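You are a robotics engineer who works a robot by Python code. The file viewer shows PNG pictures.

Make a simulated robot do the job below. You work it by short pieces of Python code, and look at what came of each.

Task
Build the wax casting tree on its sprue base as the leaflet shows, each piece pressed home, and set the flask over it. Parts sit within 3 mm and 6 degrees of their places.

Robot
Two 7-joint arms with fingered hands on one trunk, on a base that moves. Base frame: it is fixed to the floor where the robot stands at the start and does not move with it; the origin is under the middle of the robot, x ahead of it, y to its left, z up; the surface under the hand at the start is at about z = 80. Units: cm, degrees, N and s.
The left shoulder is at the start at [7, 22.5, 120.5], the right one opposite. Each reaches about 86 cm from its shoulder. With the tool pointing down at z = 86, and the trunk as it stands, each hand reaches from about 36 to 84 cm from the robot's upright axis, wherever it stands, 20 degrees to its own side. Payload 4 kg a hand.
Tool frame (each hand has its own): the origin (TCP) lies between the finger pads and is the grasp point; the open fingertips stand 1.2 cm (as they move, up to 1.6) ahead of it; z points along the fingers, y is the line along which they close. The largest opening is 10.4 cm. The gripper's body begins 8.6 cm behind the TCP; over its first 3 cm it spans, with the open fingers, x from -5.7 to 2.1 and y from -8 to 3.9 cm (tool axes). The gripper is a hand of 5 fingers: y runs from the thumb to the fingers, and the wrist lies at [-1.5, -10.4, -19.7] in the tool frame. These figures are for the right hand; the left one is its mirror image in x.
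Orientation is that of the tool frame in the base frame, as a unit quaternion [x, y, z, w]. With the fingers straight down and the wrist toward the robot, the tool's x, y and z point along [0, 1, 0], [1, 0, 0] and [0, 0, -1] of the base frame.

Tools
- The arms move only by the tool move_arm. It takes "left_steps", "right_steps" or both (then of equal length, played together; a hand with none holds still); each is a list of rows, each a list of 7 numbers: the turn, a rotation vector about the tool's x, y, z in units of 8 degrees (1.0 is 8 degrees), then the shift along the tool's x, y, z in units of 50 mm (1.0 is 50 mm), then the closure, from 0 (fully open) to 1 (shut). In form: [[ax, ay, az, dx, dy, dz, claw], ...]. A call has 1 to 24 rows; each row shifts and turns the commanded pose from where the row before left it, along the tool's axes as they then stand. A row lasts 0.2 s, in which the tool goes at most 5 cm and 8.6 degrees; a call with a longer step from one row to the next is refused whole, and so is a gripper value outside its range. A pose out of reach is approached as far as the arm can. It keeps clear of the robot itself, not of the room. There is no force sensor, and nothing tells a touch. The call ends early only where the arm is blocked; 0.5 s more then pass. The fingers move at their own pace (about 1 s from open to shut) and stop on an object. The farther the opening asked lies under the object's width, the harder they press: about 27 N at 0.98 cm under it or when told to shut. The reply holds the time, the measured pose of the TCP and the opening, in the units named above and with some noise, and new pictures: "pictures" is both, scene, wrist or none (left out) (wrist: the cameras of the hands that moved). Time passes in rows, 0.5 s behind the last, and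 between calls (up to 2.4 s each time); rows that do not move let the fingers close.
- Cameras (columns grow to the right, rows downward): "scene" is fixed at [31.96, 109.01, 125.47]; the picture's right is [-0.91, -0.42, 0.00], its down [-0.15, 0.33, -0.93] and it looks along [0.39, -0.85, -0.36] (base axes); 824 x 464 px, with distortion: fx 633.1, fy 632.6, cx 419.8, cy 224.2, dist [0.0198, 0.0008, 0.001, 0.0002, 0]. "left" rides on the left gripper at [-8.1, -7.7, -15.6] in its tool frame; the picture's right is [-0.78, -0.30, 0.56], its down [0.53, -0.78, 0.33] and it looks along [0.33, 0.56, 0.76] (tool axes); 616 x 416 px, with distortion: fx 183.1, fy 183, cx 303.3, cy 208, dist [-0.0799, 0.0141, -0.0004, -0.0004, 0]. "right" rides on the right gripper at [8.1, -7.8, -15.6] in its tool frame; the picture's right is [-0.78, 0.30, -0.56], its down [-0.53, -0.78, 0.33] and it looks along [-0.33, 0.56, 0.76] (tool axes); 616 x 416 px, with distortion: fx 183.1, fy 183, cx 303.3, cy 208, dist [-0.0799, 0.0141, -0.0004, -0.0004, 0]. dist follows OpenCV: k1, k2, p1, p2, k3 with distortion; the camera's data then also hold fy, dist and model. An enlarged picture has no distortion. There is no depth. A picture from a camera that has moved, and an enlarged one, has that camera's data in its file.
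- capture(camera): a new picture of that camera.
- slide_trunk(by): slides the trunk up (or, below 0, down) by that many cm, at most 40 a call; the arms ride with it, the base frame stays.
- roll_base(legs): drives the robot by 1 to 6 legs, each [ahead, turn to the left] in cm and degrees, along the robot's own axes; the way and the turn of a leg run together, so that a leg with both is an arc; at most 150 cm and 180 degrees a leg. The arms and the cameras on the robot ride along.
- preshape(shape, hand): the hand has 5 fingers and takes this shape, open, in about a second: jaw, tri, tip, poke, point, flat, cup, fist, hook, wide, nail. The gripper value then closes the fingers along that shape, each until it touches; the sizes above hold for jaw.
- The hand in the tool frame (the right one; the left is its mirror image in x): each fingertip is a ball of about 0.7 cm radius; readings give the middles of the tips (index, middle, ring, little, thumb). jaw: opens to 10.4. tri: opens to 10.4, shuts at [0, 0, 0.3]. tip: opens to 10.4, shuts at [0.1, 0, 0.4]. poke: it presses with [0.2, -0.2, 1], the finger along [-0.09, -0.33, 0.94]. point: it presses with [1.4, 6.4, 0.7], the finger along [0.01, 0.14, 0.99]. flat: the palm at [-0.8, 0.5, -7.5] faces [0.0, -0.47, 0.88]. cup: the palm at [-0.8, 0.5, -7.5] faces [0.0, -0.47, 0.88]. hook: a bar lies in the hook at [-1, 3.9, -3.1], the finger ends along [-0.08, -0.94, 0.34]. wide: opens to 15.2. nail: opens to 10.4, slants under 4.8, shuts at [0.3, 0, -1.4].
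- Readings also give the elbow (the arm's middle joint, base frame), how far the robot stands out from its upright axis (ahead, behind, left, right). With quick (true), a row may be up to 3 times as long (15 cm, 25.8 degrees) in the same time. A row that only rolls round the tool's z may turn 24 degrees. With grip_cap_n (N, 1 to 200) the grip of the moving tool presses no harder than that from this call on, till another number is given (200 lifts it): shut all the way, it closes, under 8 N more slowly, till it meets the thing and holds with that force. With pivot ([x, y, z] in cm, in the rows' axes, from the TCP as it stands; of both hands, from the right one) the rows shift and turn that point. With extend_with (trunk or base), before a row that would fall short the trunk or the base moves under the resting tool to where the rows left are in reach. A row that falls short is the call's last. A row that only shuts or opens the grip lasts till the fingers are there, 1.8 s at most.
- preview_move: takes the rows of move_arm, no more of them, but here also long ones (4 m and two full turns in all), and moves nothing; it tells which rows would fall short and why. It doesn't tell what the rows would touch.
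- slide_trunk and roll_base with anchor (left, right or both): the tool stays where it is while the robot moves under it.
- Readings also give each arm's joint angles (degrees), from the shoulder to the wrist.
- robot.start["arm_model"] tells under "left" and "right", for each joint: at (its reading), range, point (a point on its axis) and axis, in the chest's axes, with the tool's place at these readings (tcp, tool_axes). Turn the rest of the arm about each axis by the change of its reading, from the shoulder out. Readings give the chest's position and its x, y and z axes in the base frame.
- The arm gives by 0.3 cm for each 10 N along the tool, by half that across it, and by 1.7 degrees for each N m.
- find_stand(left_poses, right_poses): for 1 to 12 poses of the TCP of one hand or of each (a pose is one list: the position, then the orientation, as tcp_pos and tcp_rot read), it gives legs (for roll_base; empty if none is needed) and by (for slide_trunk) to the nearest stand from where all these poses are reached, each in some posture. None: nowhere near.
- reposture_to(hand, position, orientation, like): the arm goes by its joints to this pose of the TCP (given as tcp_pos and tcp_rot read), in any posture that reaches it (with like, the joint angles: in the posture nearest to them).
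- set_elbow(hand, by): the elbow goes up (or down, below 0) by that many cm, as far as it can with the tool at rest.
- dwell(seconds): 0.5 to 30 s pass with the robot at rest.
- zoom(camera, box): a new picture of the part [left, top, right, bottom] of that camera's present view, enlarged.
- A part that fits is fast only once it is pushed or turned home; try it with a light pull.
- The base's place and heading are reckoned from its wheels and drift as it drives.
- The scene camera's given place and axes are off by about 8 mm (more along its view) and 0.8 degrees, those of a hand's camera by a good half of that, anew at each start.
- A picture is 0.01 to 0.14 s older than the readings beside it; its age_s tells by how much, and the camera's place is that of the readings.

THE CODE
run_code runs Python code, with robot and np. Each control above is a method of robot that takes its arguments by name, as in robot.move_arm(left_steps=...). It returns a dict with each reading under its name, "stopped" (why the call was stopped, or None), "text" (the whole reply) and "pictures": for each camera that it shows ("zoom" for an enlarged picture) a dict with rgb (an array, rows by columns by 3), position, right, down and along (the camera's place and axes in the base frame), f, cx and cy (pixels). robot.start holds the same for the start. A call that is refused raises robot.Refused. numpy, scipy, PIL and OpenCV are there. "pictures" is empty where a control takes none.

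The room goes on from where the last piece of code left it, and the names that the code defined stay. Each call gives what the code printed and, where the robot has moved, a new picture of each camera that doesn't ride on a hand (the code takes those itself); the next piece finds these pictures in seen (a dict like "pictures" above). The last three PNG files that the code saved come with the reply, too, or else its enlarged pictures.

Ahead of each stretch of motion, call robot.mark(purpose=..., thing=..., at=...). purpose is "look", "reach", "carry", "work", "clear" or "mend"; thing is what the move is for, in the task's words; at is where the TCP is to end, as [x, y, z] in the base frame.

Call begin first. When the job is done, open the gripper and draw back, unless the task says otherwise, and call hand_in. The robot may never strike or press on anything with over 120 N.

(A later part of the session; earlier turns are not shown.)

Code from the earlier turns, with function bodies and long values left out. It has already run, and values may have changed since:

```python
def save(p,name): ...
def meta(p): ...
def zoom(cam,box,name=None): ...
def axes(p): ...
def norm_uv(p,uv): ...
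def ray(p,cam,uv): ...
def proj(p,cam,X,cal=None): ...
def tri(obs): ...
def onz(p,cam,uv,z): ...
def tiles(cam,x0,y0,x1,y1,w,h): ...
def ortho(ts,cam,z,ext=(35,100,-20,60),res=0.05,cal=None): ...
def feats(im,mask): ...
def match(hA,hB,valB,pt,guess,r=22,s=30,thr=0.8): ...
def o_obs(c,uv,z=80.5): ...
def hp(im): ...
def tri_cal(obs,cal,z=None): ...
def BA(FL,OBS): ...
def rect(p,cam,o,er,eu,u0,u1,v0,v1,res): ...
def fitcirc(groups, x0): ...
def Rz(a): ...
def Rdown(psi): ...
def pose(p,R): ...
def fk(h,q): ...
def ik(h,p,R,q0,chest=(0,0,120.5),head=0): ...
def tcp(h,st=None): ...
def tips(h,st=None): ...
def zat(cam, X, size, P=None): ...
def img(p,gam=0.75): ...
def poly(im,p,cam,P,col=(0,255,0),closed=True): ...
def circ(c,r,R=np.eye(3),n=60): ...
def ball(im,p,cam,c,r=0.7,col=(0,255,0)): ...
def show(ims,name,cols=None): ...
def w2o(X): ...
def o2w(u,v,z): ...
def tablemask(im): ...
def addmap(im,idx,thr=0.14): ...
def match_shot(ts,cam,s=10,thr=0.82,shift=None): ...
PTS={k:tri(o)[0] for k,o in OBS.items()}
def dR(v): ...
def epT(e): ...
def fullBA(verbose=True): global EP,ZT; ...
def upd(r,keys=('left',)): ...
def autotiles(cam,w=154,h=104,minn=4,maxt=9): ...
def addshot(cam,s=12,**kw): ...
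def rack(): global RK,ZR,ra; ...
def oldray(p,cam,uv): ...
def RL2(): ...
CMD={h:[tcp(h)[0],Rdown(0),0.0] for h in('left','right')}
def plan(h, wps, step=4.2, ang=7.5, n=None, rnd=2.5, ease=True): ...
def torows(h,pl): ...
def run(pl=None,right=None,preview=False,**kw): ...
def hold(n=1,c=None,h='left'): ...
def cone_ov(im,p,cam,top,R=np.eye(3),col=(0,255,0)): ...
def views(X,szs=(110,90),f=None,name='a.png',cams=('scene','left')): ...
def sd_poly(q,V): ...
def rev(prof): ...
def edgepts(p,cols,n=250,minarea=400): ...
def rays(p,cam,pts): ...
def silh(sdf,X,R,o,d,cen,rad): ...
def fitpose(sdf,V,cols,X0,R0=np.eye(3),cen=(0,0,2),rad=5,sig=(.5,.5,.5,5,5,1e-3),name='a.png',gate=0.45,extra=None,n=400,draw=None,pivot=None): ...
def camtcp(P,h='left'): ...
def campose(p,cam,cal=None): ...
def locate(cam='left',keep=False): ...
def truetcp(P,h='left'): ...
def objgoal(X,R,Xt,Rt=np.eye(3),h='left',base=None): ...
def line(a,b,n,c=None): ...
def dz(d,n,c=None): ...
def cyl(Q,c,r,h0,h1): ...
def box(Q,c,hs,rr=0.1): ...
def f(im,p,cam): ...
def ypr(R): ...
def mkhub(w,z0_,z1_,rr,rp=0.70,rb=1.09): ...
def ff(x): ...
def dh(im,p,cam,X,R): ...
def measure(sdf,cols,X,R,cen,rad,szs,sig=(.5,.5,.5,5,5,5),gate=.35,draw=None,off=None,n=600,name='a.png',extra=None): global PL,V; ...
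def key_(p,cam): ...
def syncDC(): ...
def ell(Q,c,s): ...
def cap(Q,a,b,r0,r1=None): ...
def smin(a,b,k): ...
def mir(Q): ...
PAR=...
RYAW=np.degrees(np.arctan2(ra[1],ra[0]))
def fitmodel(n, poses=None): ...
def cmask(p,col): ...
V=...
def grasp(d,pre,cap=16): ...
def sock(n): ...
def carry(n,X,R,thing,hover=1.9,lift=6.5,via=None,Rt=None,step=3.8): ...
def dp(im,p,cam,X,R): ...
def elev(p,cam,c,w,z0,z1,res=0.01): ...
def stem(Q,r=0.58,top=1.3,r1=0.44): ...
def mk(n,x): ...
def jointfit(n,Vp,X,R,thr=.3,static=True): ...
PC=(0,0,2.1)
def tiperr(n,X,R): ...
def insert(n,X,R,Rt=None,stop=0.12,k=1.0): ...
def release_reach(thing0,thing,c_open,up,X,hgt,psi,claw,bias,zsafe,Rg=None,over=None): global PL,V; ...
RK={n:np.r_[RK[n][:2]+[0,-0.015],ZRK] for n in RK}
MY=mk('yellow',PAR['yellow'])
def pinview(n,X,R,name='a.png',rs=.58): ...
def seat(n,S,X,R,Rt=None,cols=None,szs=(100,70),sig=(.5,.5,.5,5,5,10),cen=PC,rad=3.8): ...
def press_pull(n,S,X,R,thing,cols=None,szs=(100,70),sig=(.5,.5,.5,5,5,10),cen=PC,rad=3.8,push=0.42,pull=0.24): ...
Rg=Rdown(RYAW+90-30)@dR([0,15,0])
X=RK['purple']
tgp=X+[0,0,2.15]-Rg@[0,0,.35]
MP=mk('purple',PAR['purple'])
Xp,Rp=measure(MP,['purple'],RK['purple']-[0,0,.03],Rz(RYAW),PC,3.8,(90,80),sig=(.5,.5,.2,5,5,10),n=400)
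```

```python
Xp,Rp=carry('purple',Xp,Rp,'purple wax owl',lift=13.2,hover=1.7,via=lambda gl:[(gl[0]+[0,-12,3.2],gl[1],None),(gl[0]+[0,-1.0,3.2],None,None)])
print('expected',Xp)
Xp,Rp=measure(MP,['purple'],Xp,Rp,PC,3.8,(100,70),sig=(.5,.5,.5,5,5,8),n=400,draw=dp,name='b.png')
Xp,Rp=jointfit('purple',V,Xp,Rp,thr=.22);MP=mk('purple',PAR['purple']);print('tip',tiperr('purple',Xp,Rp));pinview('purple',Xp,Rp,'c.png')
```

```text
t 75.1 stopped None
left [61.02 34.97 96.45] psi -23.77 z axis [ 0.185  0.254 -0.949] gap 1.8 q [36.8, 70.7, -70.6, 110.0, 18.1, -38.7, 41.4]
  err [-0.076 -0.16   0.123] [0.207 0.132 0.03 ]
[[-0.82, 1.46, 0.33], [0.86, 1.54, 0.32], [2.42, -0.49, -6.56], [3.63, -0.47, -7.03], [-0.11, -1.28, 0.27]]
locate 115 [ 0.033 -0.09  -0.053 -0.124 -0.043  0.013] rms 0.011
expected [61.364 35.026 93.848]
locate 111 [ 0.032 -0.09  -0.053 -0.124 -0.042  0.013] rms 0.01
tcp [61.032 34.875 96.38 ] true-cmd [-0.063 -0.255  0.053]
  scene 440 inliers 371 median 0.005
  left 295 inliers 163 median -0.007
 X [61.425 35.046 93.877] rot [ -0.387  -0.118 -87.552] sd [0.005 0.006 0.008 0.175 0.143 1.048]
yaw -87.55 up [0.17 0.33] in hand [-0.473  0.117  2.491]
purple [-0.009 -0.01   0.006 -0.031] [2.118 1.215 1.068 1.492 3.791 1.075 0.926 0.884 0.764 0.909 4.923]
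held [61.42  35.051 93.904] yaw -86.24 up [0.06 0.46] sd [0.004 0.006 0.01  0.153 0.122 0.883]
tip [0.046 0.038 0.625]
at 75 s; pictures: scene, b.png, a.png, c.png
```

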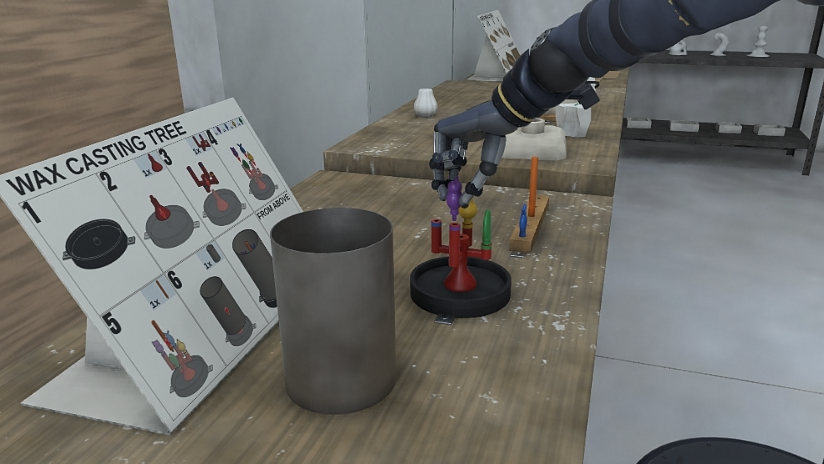

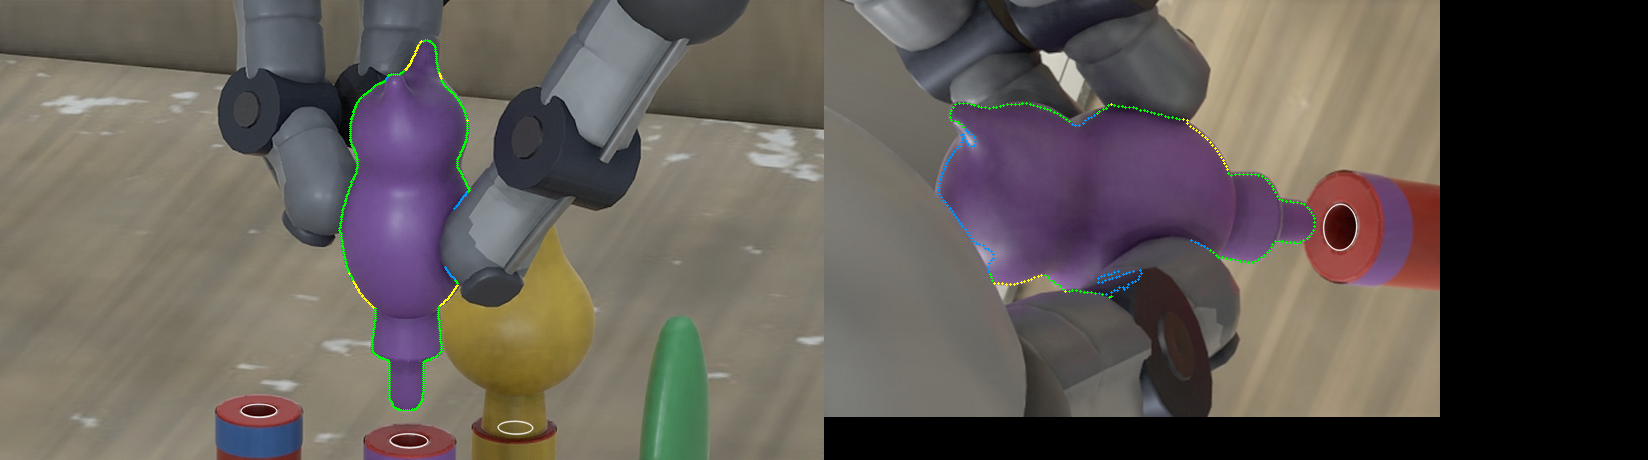

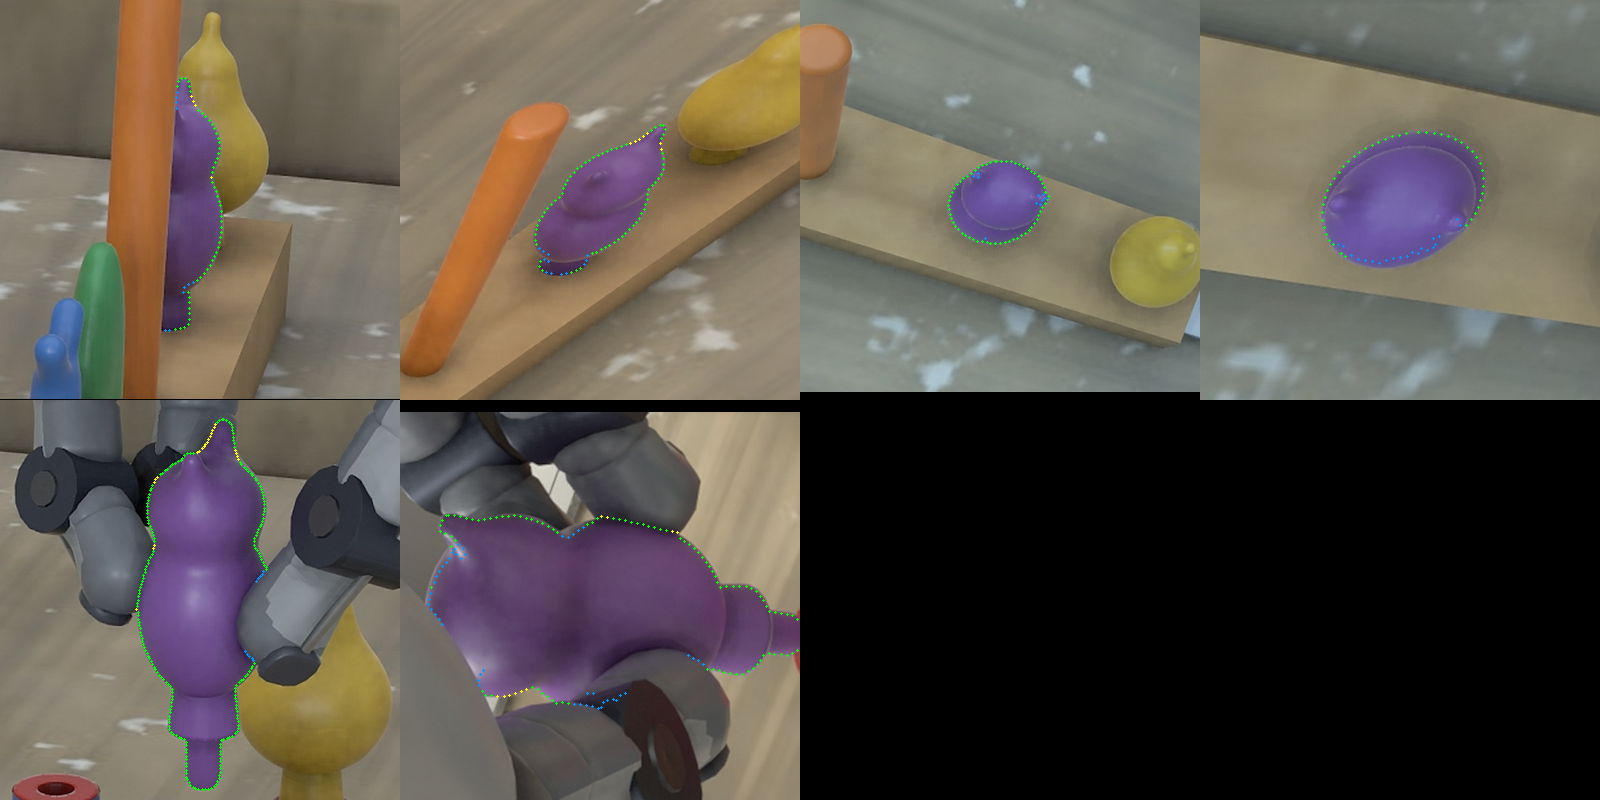

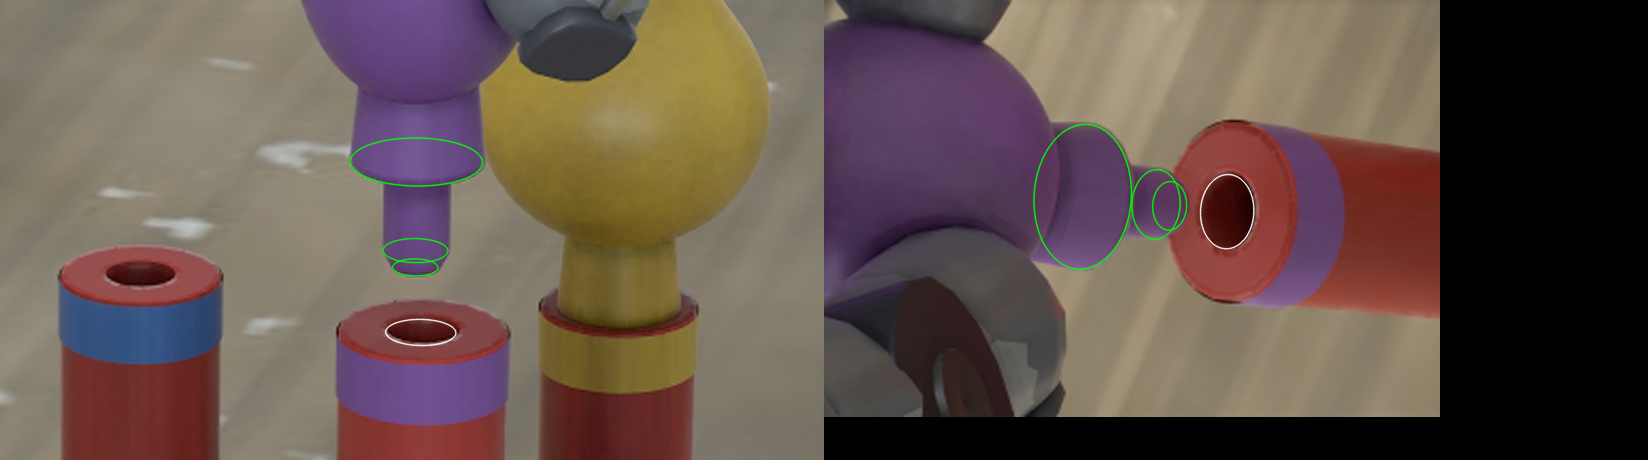

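```python
Rp=Rz(0.5)@Rp
Xp,Rp=seat('purple',MP,Xp,Rp,sig=(.5,.5,.5,5,5,1.0))
```

```text
t 76.0 stopped None
left [61.1  34.85 96.01] psi -20.54 z axis [ 0.173  0.269 -0.948] gap 1.81 q [37.5, 69.7, -71.9, 110.2, 15.2, -41.8, 46.1]
  err [ 0.056 -0.196  0.128] [-0.016 -0.025  0.04 ]
locate 102 [ 0.054 -0.026 -0.093  0.054  0.01  -0.029] rms 0.011
tcp [61.024 34.791 96.006] true-cmd [-0.019 -0.255  0.124]
  scene 341 inliers 321 median 0.003
  left 253 inliers 197 median -0.006
 X [61.41  35.033 93.538] rot [ -0.202   0.098 -82.952] sd [0.004 0.006 0.007 0.179 0.139 0.721]
yaw -82.95 up [0.19 0.08] in hand [-0.427  0.097  2.471]
tip [0.033 0.027 0.26 ]
t 77.5 stopped None
left [60.95 34.83 94.94] psi -20.24 z axis [ 0.174  0.268 -0.948] gap 1.81 q [36.1, 68.6, -71.7, 108.9, 13.0, -41.5, 47.7]
  err [-0.05  -0.182  0.199] [-0.209  0.051 -0.115]
[[-0.72, 1.38, 0.28], [0.86, 1.54, 0.32], [2.52, -0.43, -6.56], [3.63, -0.47, -7.03], [-0.01, -1.34, 0.16]]
locate 84 [-0.065 -0.095 -0.085  0.103 -0.034 -0.105] rms 0.013
tcp [60.956 34.778 94.867] true-cmd [-0.044 -0.234  0.126]
  scene 351 inliers 288 median 0.006
  left 281 inliers 199 median -0.002
 X [61.332 35.02  92.408] rot [ -0.068  -0.207 -82.689] sd [0.005 0.006 0.007 0.201 0.169 0.735]
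yaw -82.69 up [-0.1   0.17] in hand [-0.43   0.092  2.46 ]
shoulder [-0.041  0.015  0.129]
at 77 s; pictures: scene, b.png, c.png, a.png
```

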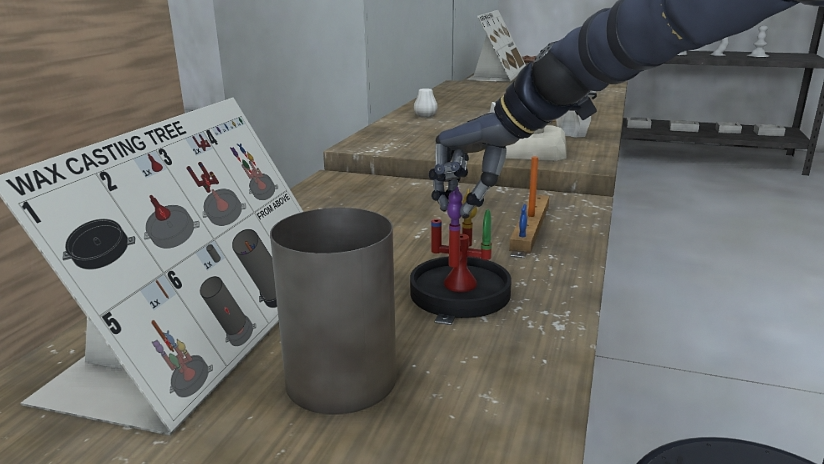

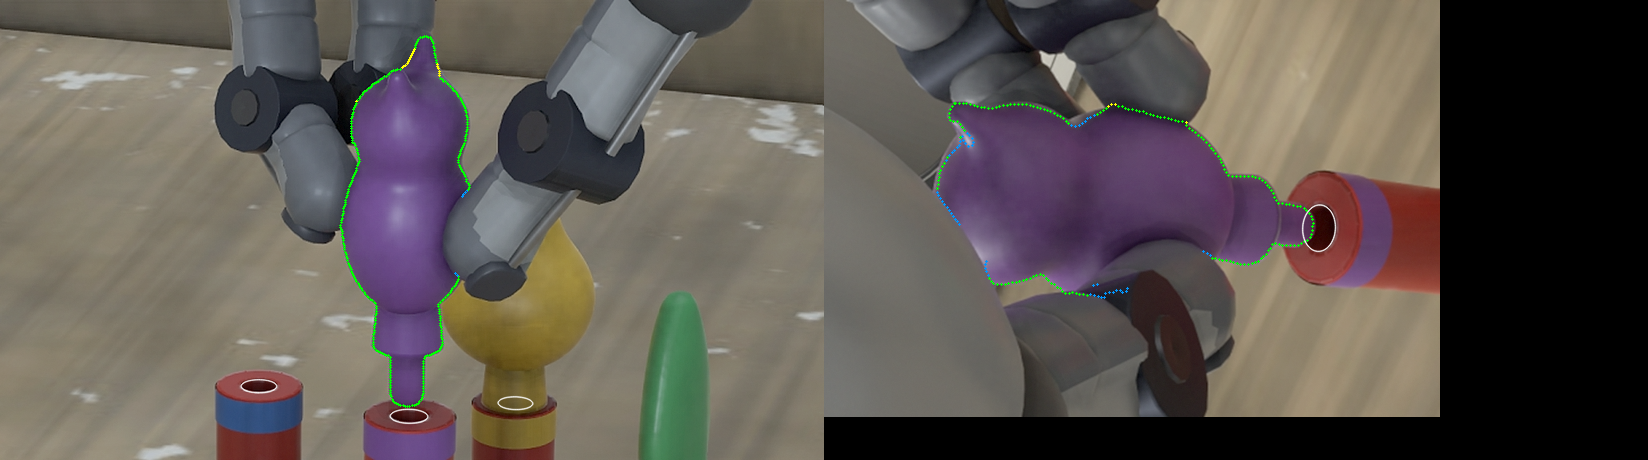

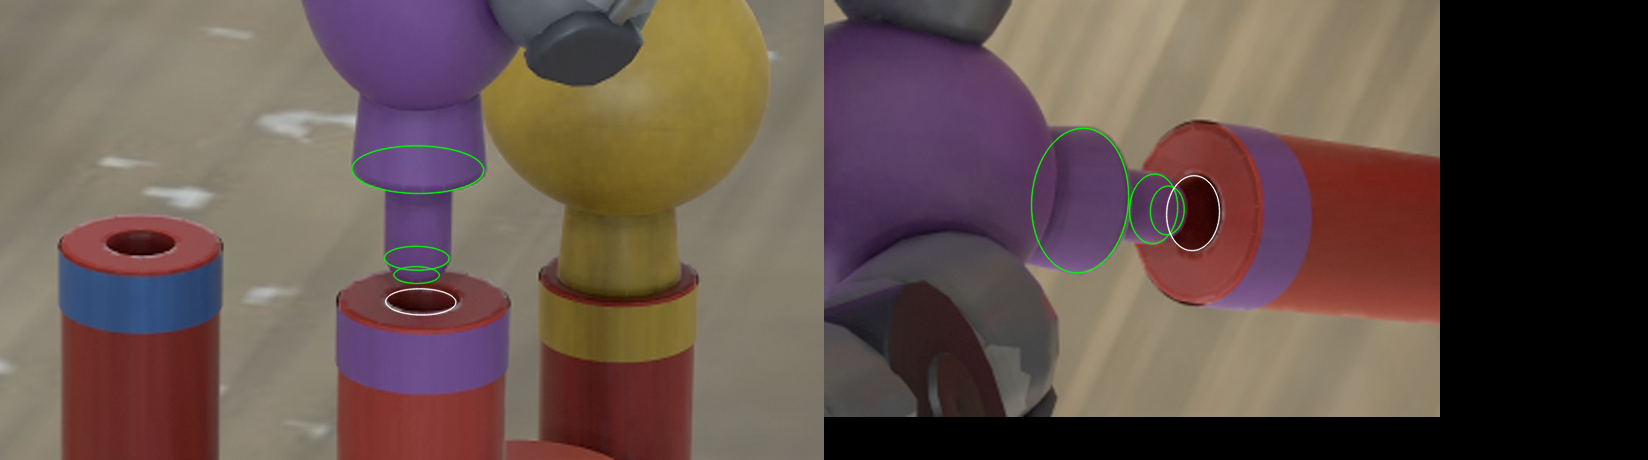

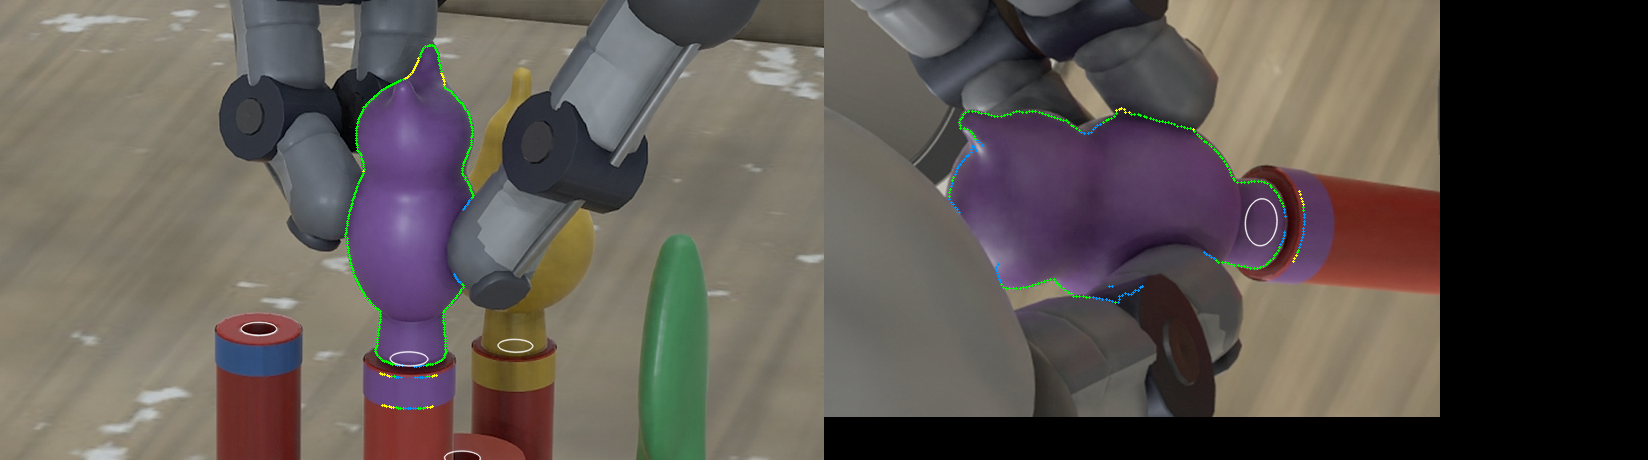

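```python
Xp,Rp=press_pull('purple',MP,Xp,Rp,'purple wax owl',sig=(.5,.5,.5,5,5,2),pull=0.28)
```

```text
t 78.4 stopped None
left [61.07 34.83 94.73] psi -20.26 z axis [ 0.177  0.27  -0.947] gap 1.79 q [35.8, 68.3, -71.6, 108.4, 12.4, -41.1, 47.9]
  err [ 0.07  -0.182  0.538] [-0.078 -0.134 -0.129]
locate 98 [ 0.022 -0.001 -0.031 -0.003 -0.022 -0.035] rms 0.01
tcp [60.988 34.764 94.687] true-cmd [-0.012 -0.248  0.495]
  scene 364 inliers 282 median 0.006
  left 273 inliers 178 median -0.003
 X [61.362 35.013 92.293] rot [ -0.349   0.126 -83.49 ] sd [0.005 0.006 0.008 0.213 0.176 0.924]
yaw -83.49 up [0.3  0.16] in hand [-0.41   0.082  2.399]
pressed: shoulder [-0.012  0.008  0.015]
t 79.6 stopped None
left [61.01 34.87 94.85] psi -20.21 z axis [ 0.171  0.271 -0.947] gap 1.74 q [35.9, 68.5, -71.6, 109.0, 12.8, -41.7, 47.6]
  err [ 0.01  -0.142 -0.042] [-0.024  0.181 -0.08 ]
locate 101 [-0.111 -0.005  0.054  0.054  0.095  0.   ] rms 0.011
tcp [60.989 34.753 94.82 ] true-cmd [-0.011 -0.258 -0.072]
  scene 395 inliers 282 median 0.005
  left 360 inliers 197 median -0.004
 X [61.354 34.993 92.303] rot [ -0.225   0.199 -83.603] sd [0.005 0.006 0.007 0.204 0.173 0.925]
yaw -83.60 up [0.27 0.03] in hand [-0.46   0.079  2.511]
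pulled: shoulder [-0.019 -0.011  0.025]
at 80 s; pictures: scene, b.png, a.png
```

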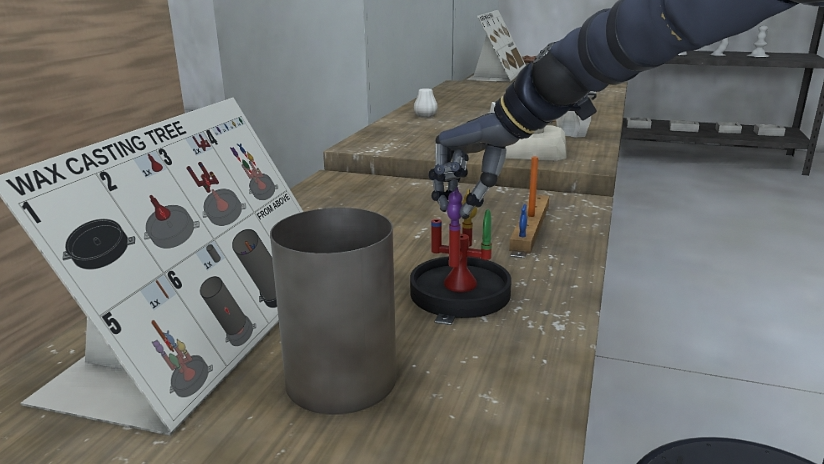

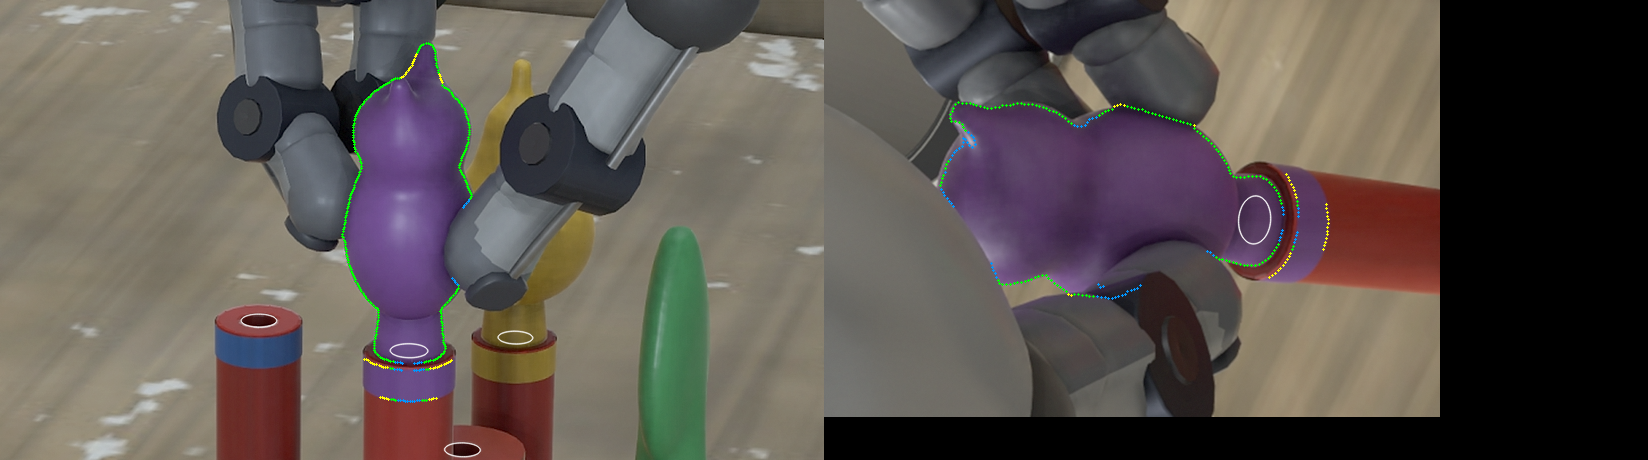

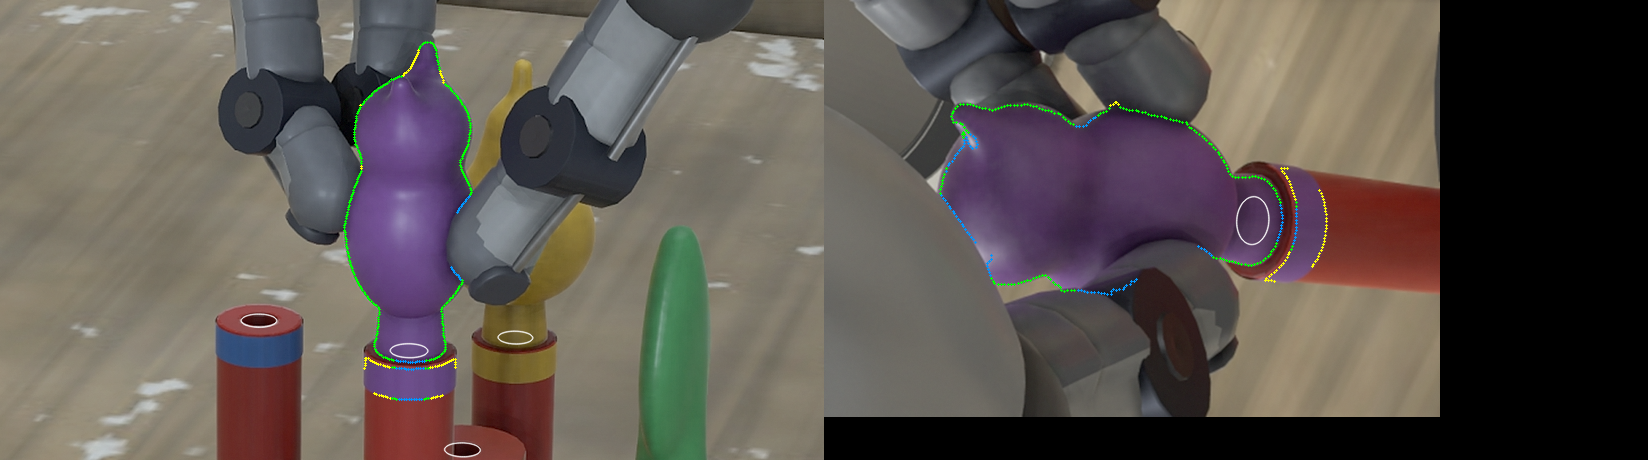

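```python
d=release_reach('purple wax owl','blue wax fish',0.64,5.6,RK['blue'],2.45,RYAW+90,0.66,(-0.03,-0.26,0.12),95.0,over=[([59.6,21,99.3],Rdown(0),None)])
```

```text
t 80.4 stopped None
left [60.98 34.84 94.88] psi -20.12 z axis [ 0.178  0.271 -0.946] gap 2.48 q [35.7, 68.5, -71.4, 109.0, 12.3, -41.8, 47.9]
  err [-0.02  -0.172  0.188] [-0.023 -0.251  0.022]
[[-0.93, 1.9, 0.39], [0.9, 2.02, 0.35], [2.52, -0.43, -6.56], [3.73, -0.55, -7.06], [0.1, -1.84, 0.3]]
t 83.3 stopped None
left [58.6  11.68 84.9 ] psi 8.03 z axis [-0.001 -0.002 -1.   ] gap 3.82 q [31.1, 31.4, -74.9, 96.3, 1.4, -69.3, 82.9]
  err [ 0.079 -0.244  0.03 ] [-0.086  0.075  0.283]
[[-0.81, 2.49, 0.38], [0.87, 2.41, 0.27], [2.52, -0.62, -5.54], [3.64, -0.9, -6.16], [-0.01, -2.57, 0.37]]
locate 114 [ 0.184  0.066 -0.075 -0.006 -0.036  0.037] rms 0.011
[58.559 11.578 84.94 ] [ 0.038 -0.346  0.07 ] piece in tool [ 0.114 -0.106  0.3  ]
at 83 s; pictures: scene, a.png
```

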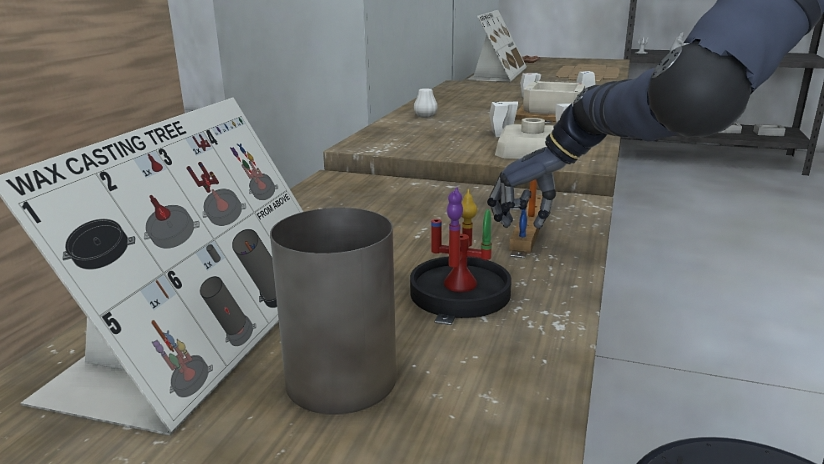

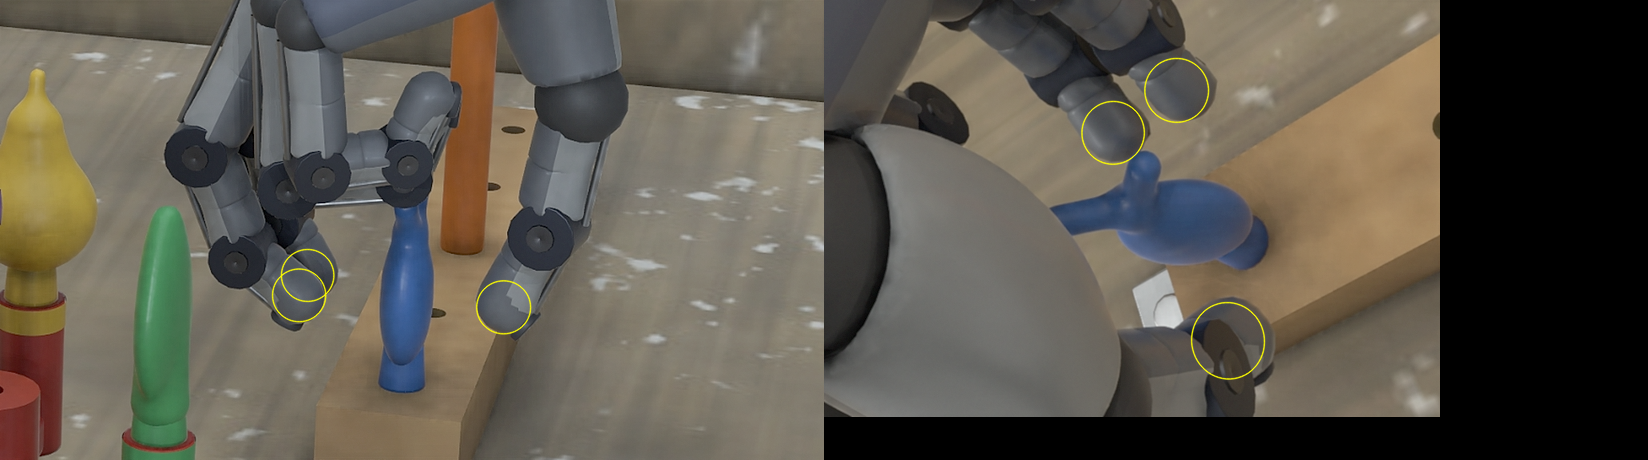

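```python
grasp([0.11,-0.18,-0.02],0.82,cap=15)
MB=mk('blue',PAR['blue'])
Xp,Rp=measure(MB,['blue'],RK['blue']-[0,0,.03],Rz(RYAW),PC,3.8,(90,80),sig=(.5,.5,.2,5,5,10),n=500,gate=.3)
```

```text
t 86.2 stopped None
left [58.47 11.78 84.93] psi 8.03 z axis [-0.001 -0.002 -1.   ] gap 0.41 q [31.0, 31.8, -74.8, 96.9, 1.3, -69.5, 83.0]
  err [ 0.142 -0.229  0.04 ] [-0.086  0.075  0.283]
[[-0.91, 0.94, 0.45], [0.94, 0.96, 0.36], [2.46, -0.68, -6.24], [3.6, -0.71, -6.78], [0.07, -1.11, 0.33]]
locate 122 [ 0.046  0.015 -0.155  0.033  0.026 -0.04 ] rms 0.011
tcp [58.411 11.719 85.033] true-cmd [ 0.083 -0.289  0.143]
  scene 324 inliers 193 median 0.001
  left 410 inliers 301 median 0.002
 X [58.405 11.678 82.178] rot [  0.38    1.654 -83.562] sd [0.005 0.009 0.012 0.235 0.134 0.474]
yaw -83.58 up [ 0.9  -1.27] in hand [-0.043 -0.014  2.855]
at 86 s; pictures: scene, a.png
```

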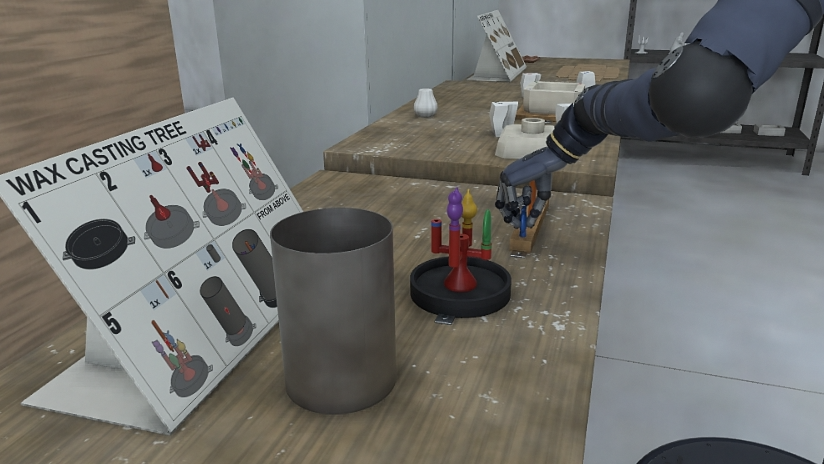

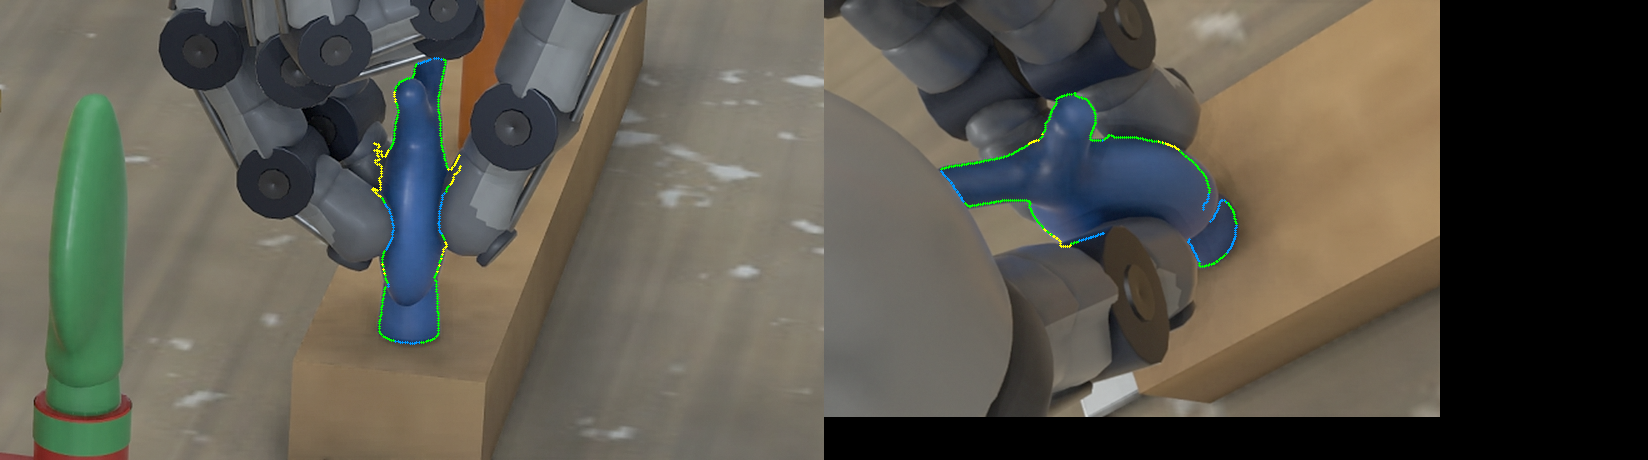

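```python
Xp,Rp=carry('blue',Xp,Rp,'blue wax fish',lift=6.5,hover=1.7,via=lambda gl:[([66.0,22.5,98.2],gl[1],None),(gl[0]+[0.3,-1.0,2.7],None,None)])
print('expected',Xp)
Xp,Rp=measure(MB,['blue'],Xp,Rp,PC,3.8,(100,70),sig=(.5,.5,.5,5,5,8),n=500,draw=dp,name='b.png',gate=.25)
Xp,Rp=jointfit('blue',V,Xp,Rp,thr=.16);MB=mk('blue',PAR['blue']);print('tip',tiperr('blue',Xp,Rp));pinview('blue',Xp,Rp,'c.png')
```

```text
t 89.0 stopped None
left [65.43 32.17 95.37] psi 9.02 z axis [ 0.018 -0.018 -1.   ] gap 0.49 q [38.0, 59.1, -63.3, 100.9, 27.6, -53.1, 64.0]
  err [ 0.027 -0.023 -0.008] [ 0.19  -0.136  0.2  ]
[[-0.91, 0.94, 0.45], [0.94, 0.96, 0.36], [2.42, -0.52, -6.5], [3.69, -0.46, -7.07], [0.07, -1.11, 0.33]]
locate 101 [ 0.01   0.087 -0.039  0.057  0.037 -0.041] rms 0.008
expected [65.424 31.924 92.614]
locate 101 [ 0.01   0.088 -0.038  0.058  0.036 -0.041] rms 0.008
tcp [65.379 32.017 95.468] true-cmd [-0.024 -0.176  0.09 ]
  scene 269 inliers 201 median -0.004
  left 369 inliers 254 median 0.007
 X [65.461 31.872 92.597] rot [ -0.724  -1.342 -82.401] sd [0.005 0.008 0.01  0.18  0.121 0.462]
yaw -82.41 up [-0.49  1.31] in hand [-0.099  0.014  2.874]
blue [0.002 0.007 0.018 0.012] [2.366 1.11  0.623 1.817 4.108 1.    5.086 0.283 0.28  0.605]
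held [65.435 31.928 92.638] yaw -82.59 up [-0.24  0.86] sd [0.005 0.007 0.014 0.195 0.126 0.459]
tip [-0.091  0.109  0.663]
at 89 s; pictures: scene, b.png, a.png, c.png
```

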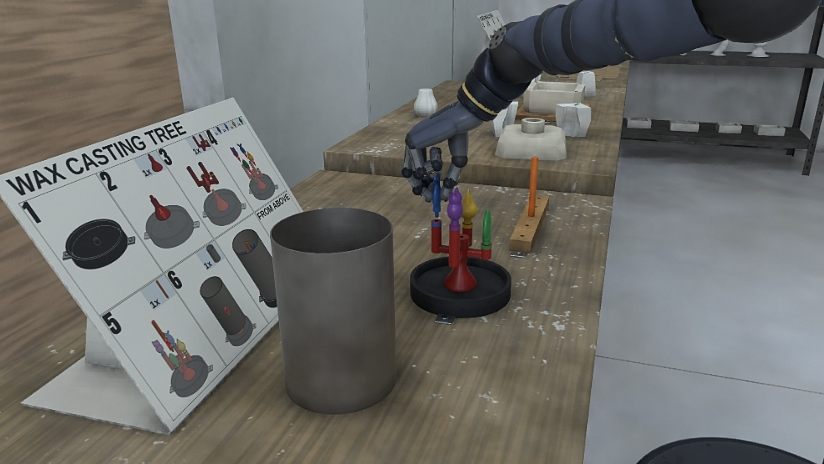

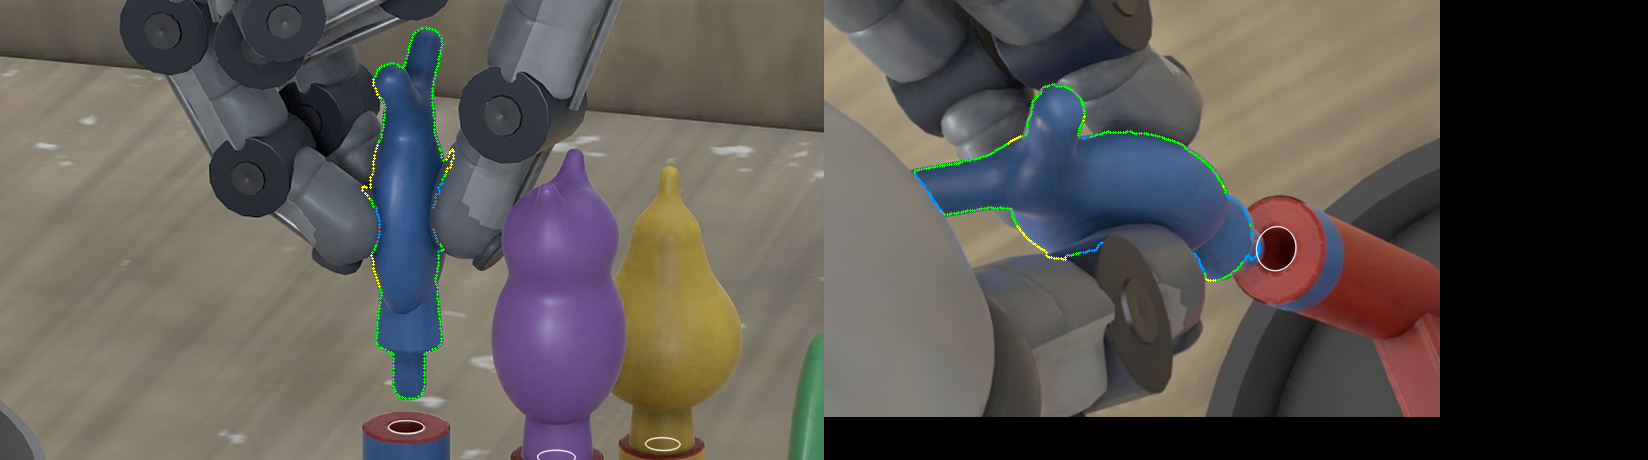

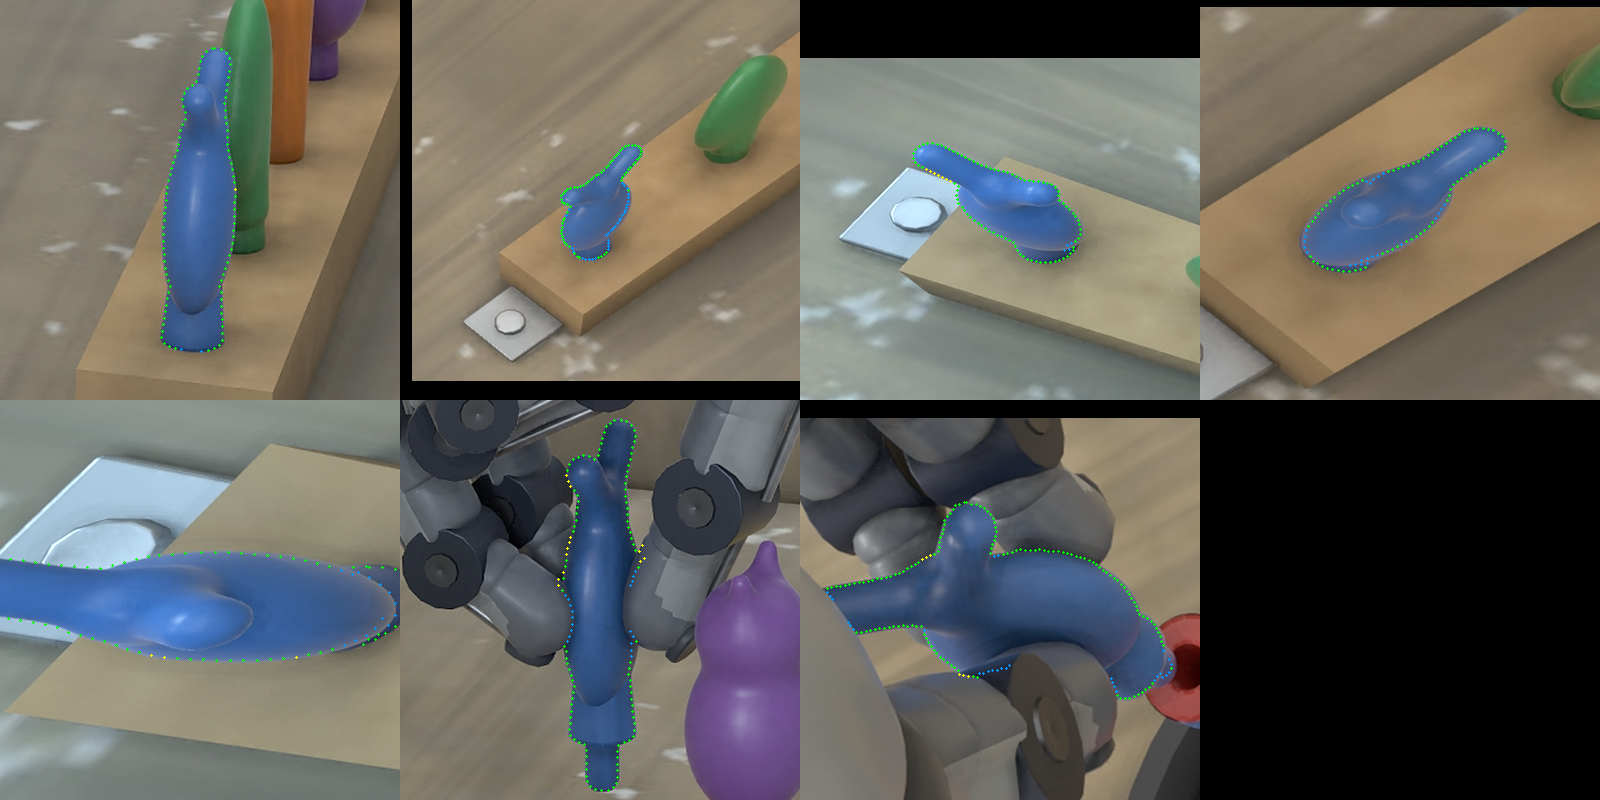

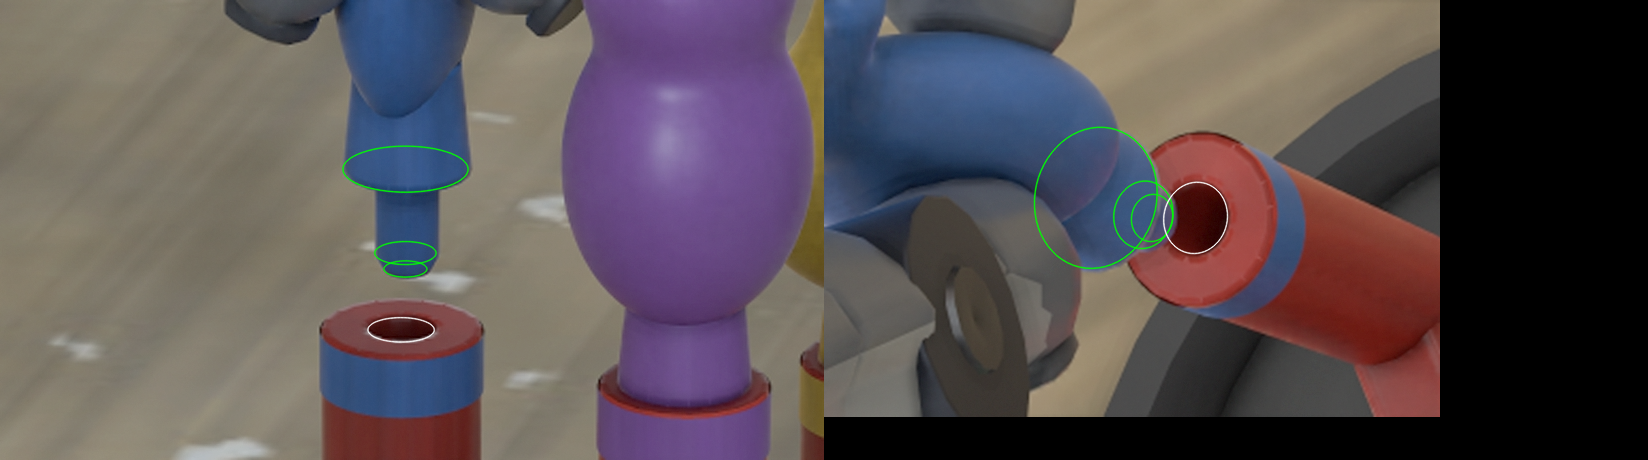

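```python
Xp=Xp+[-0.015,-0.02,0]
Xp,Rp=seat('blue',MB,Xp,Rp,sig=(.5,.5,.5,5,5,3))
```

```text
t 89.6 stopped None
left [65.52 31.89 95.06] psi 9.09 z axis [ 0.015 -0.007 -1.   ] gap 0.49 q [37.9, 58.2, -63.5, 100.3, 26.9, -53.5, 64.0]
  err [-0.005 -0.158  0.161] [-0.035 -0.167  0.191]
locate 100 [-0.078 -0.005  0.022 -0.001  0.001 -0.001] rms 0.007
tcp [65.462 31.843 95.051] true-cmd [-0.062 -0.205  0.152]
  scene 201 inliers 168 median 0.001
  left 261 inliers 215 median -0.002
 X [65.509 31.781 92.219] rot [ -0.267  -0.256 -82.502] sd [0.005 0.008 0.011 0.221 0.142 0.511]
yaw -82.50 up [-0.02  0.34] in hand [-0.039 -0.002  2.833]
tip [-0.021 -0.03   0.244]
t 90.9 stopped None
left [65.6  31.91 93.95] psi 9.01 z axis [ 0.013 -0.    -1.   ] gap 0.49 q [38.6, 57.4, -65.6, 98.8, 25.8, -52.7, 65.1]
  err [ 0.054 -0.146  0.174] [ 0.025 -0.072  0.117]
[[-0.91, 0.94, 0.45], [0.94, 0.96, 0.36], [2.42, -0.52, -6.5], [3.69, -0.46, -7.07], [0.07, -1.11, 0.33]]
locate 90 [0.021 0.017 0.009 0.04  0.033 0.048] rms 0.007
tcp [65.497 31.821 93.95 ] true-cmd [-0.049 -0.235  0.173]
  scene 236 inliers 170 median -0.001
  left 271 inliers 211 median -0.002
 X [65.543 31.772 91.121] rot [ -0.007   0.027 -82.653] sd [0.005 0.008 0.011 0.231 0.154 0.494]
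yaw -82.65 up [ 0.02 -0.01] in hand [-0.05   0.005  2.829]
shoulder [ 0.013 -0.032  0.146]
at 91 s; pictures: scene, b.png, c.png, a.png
```

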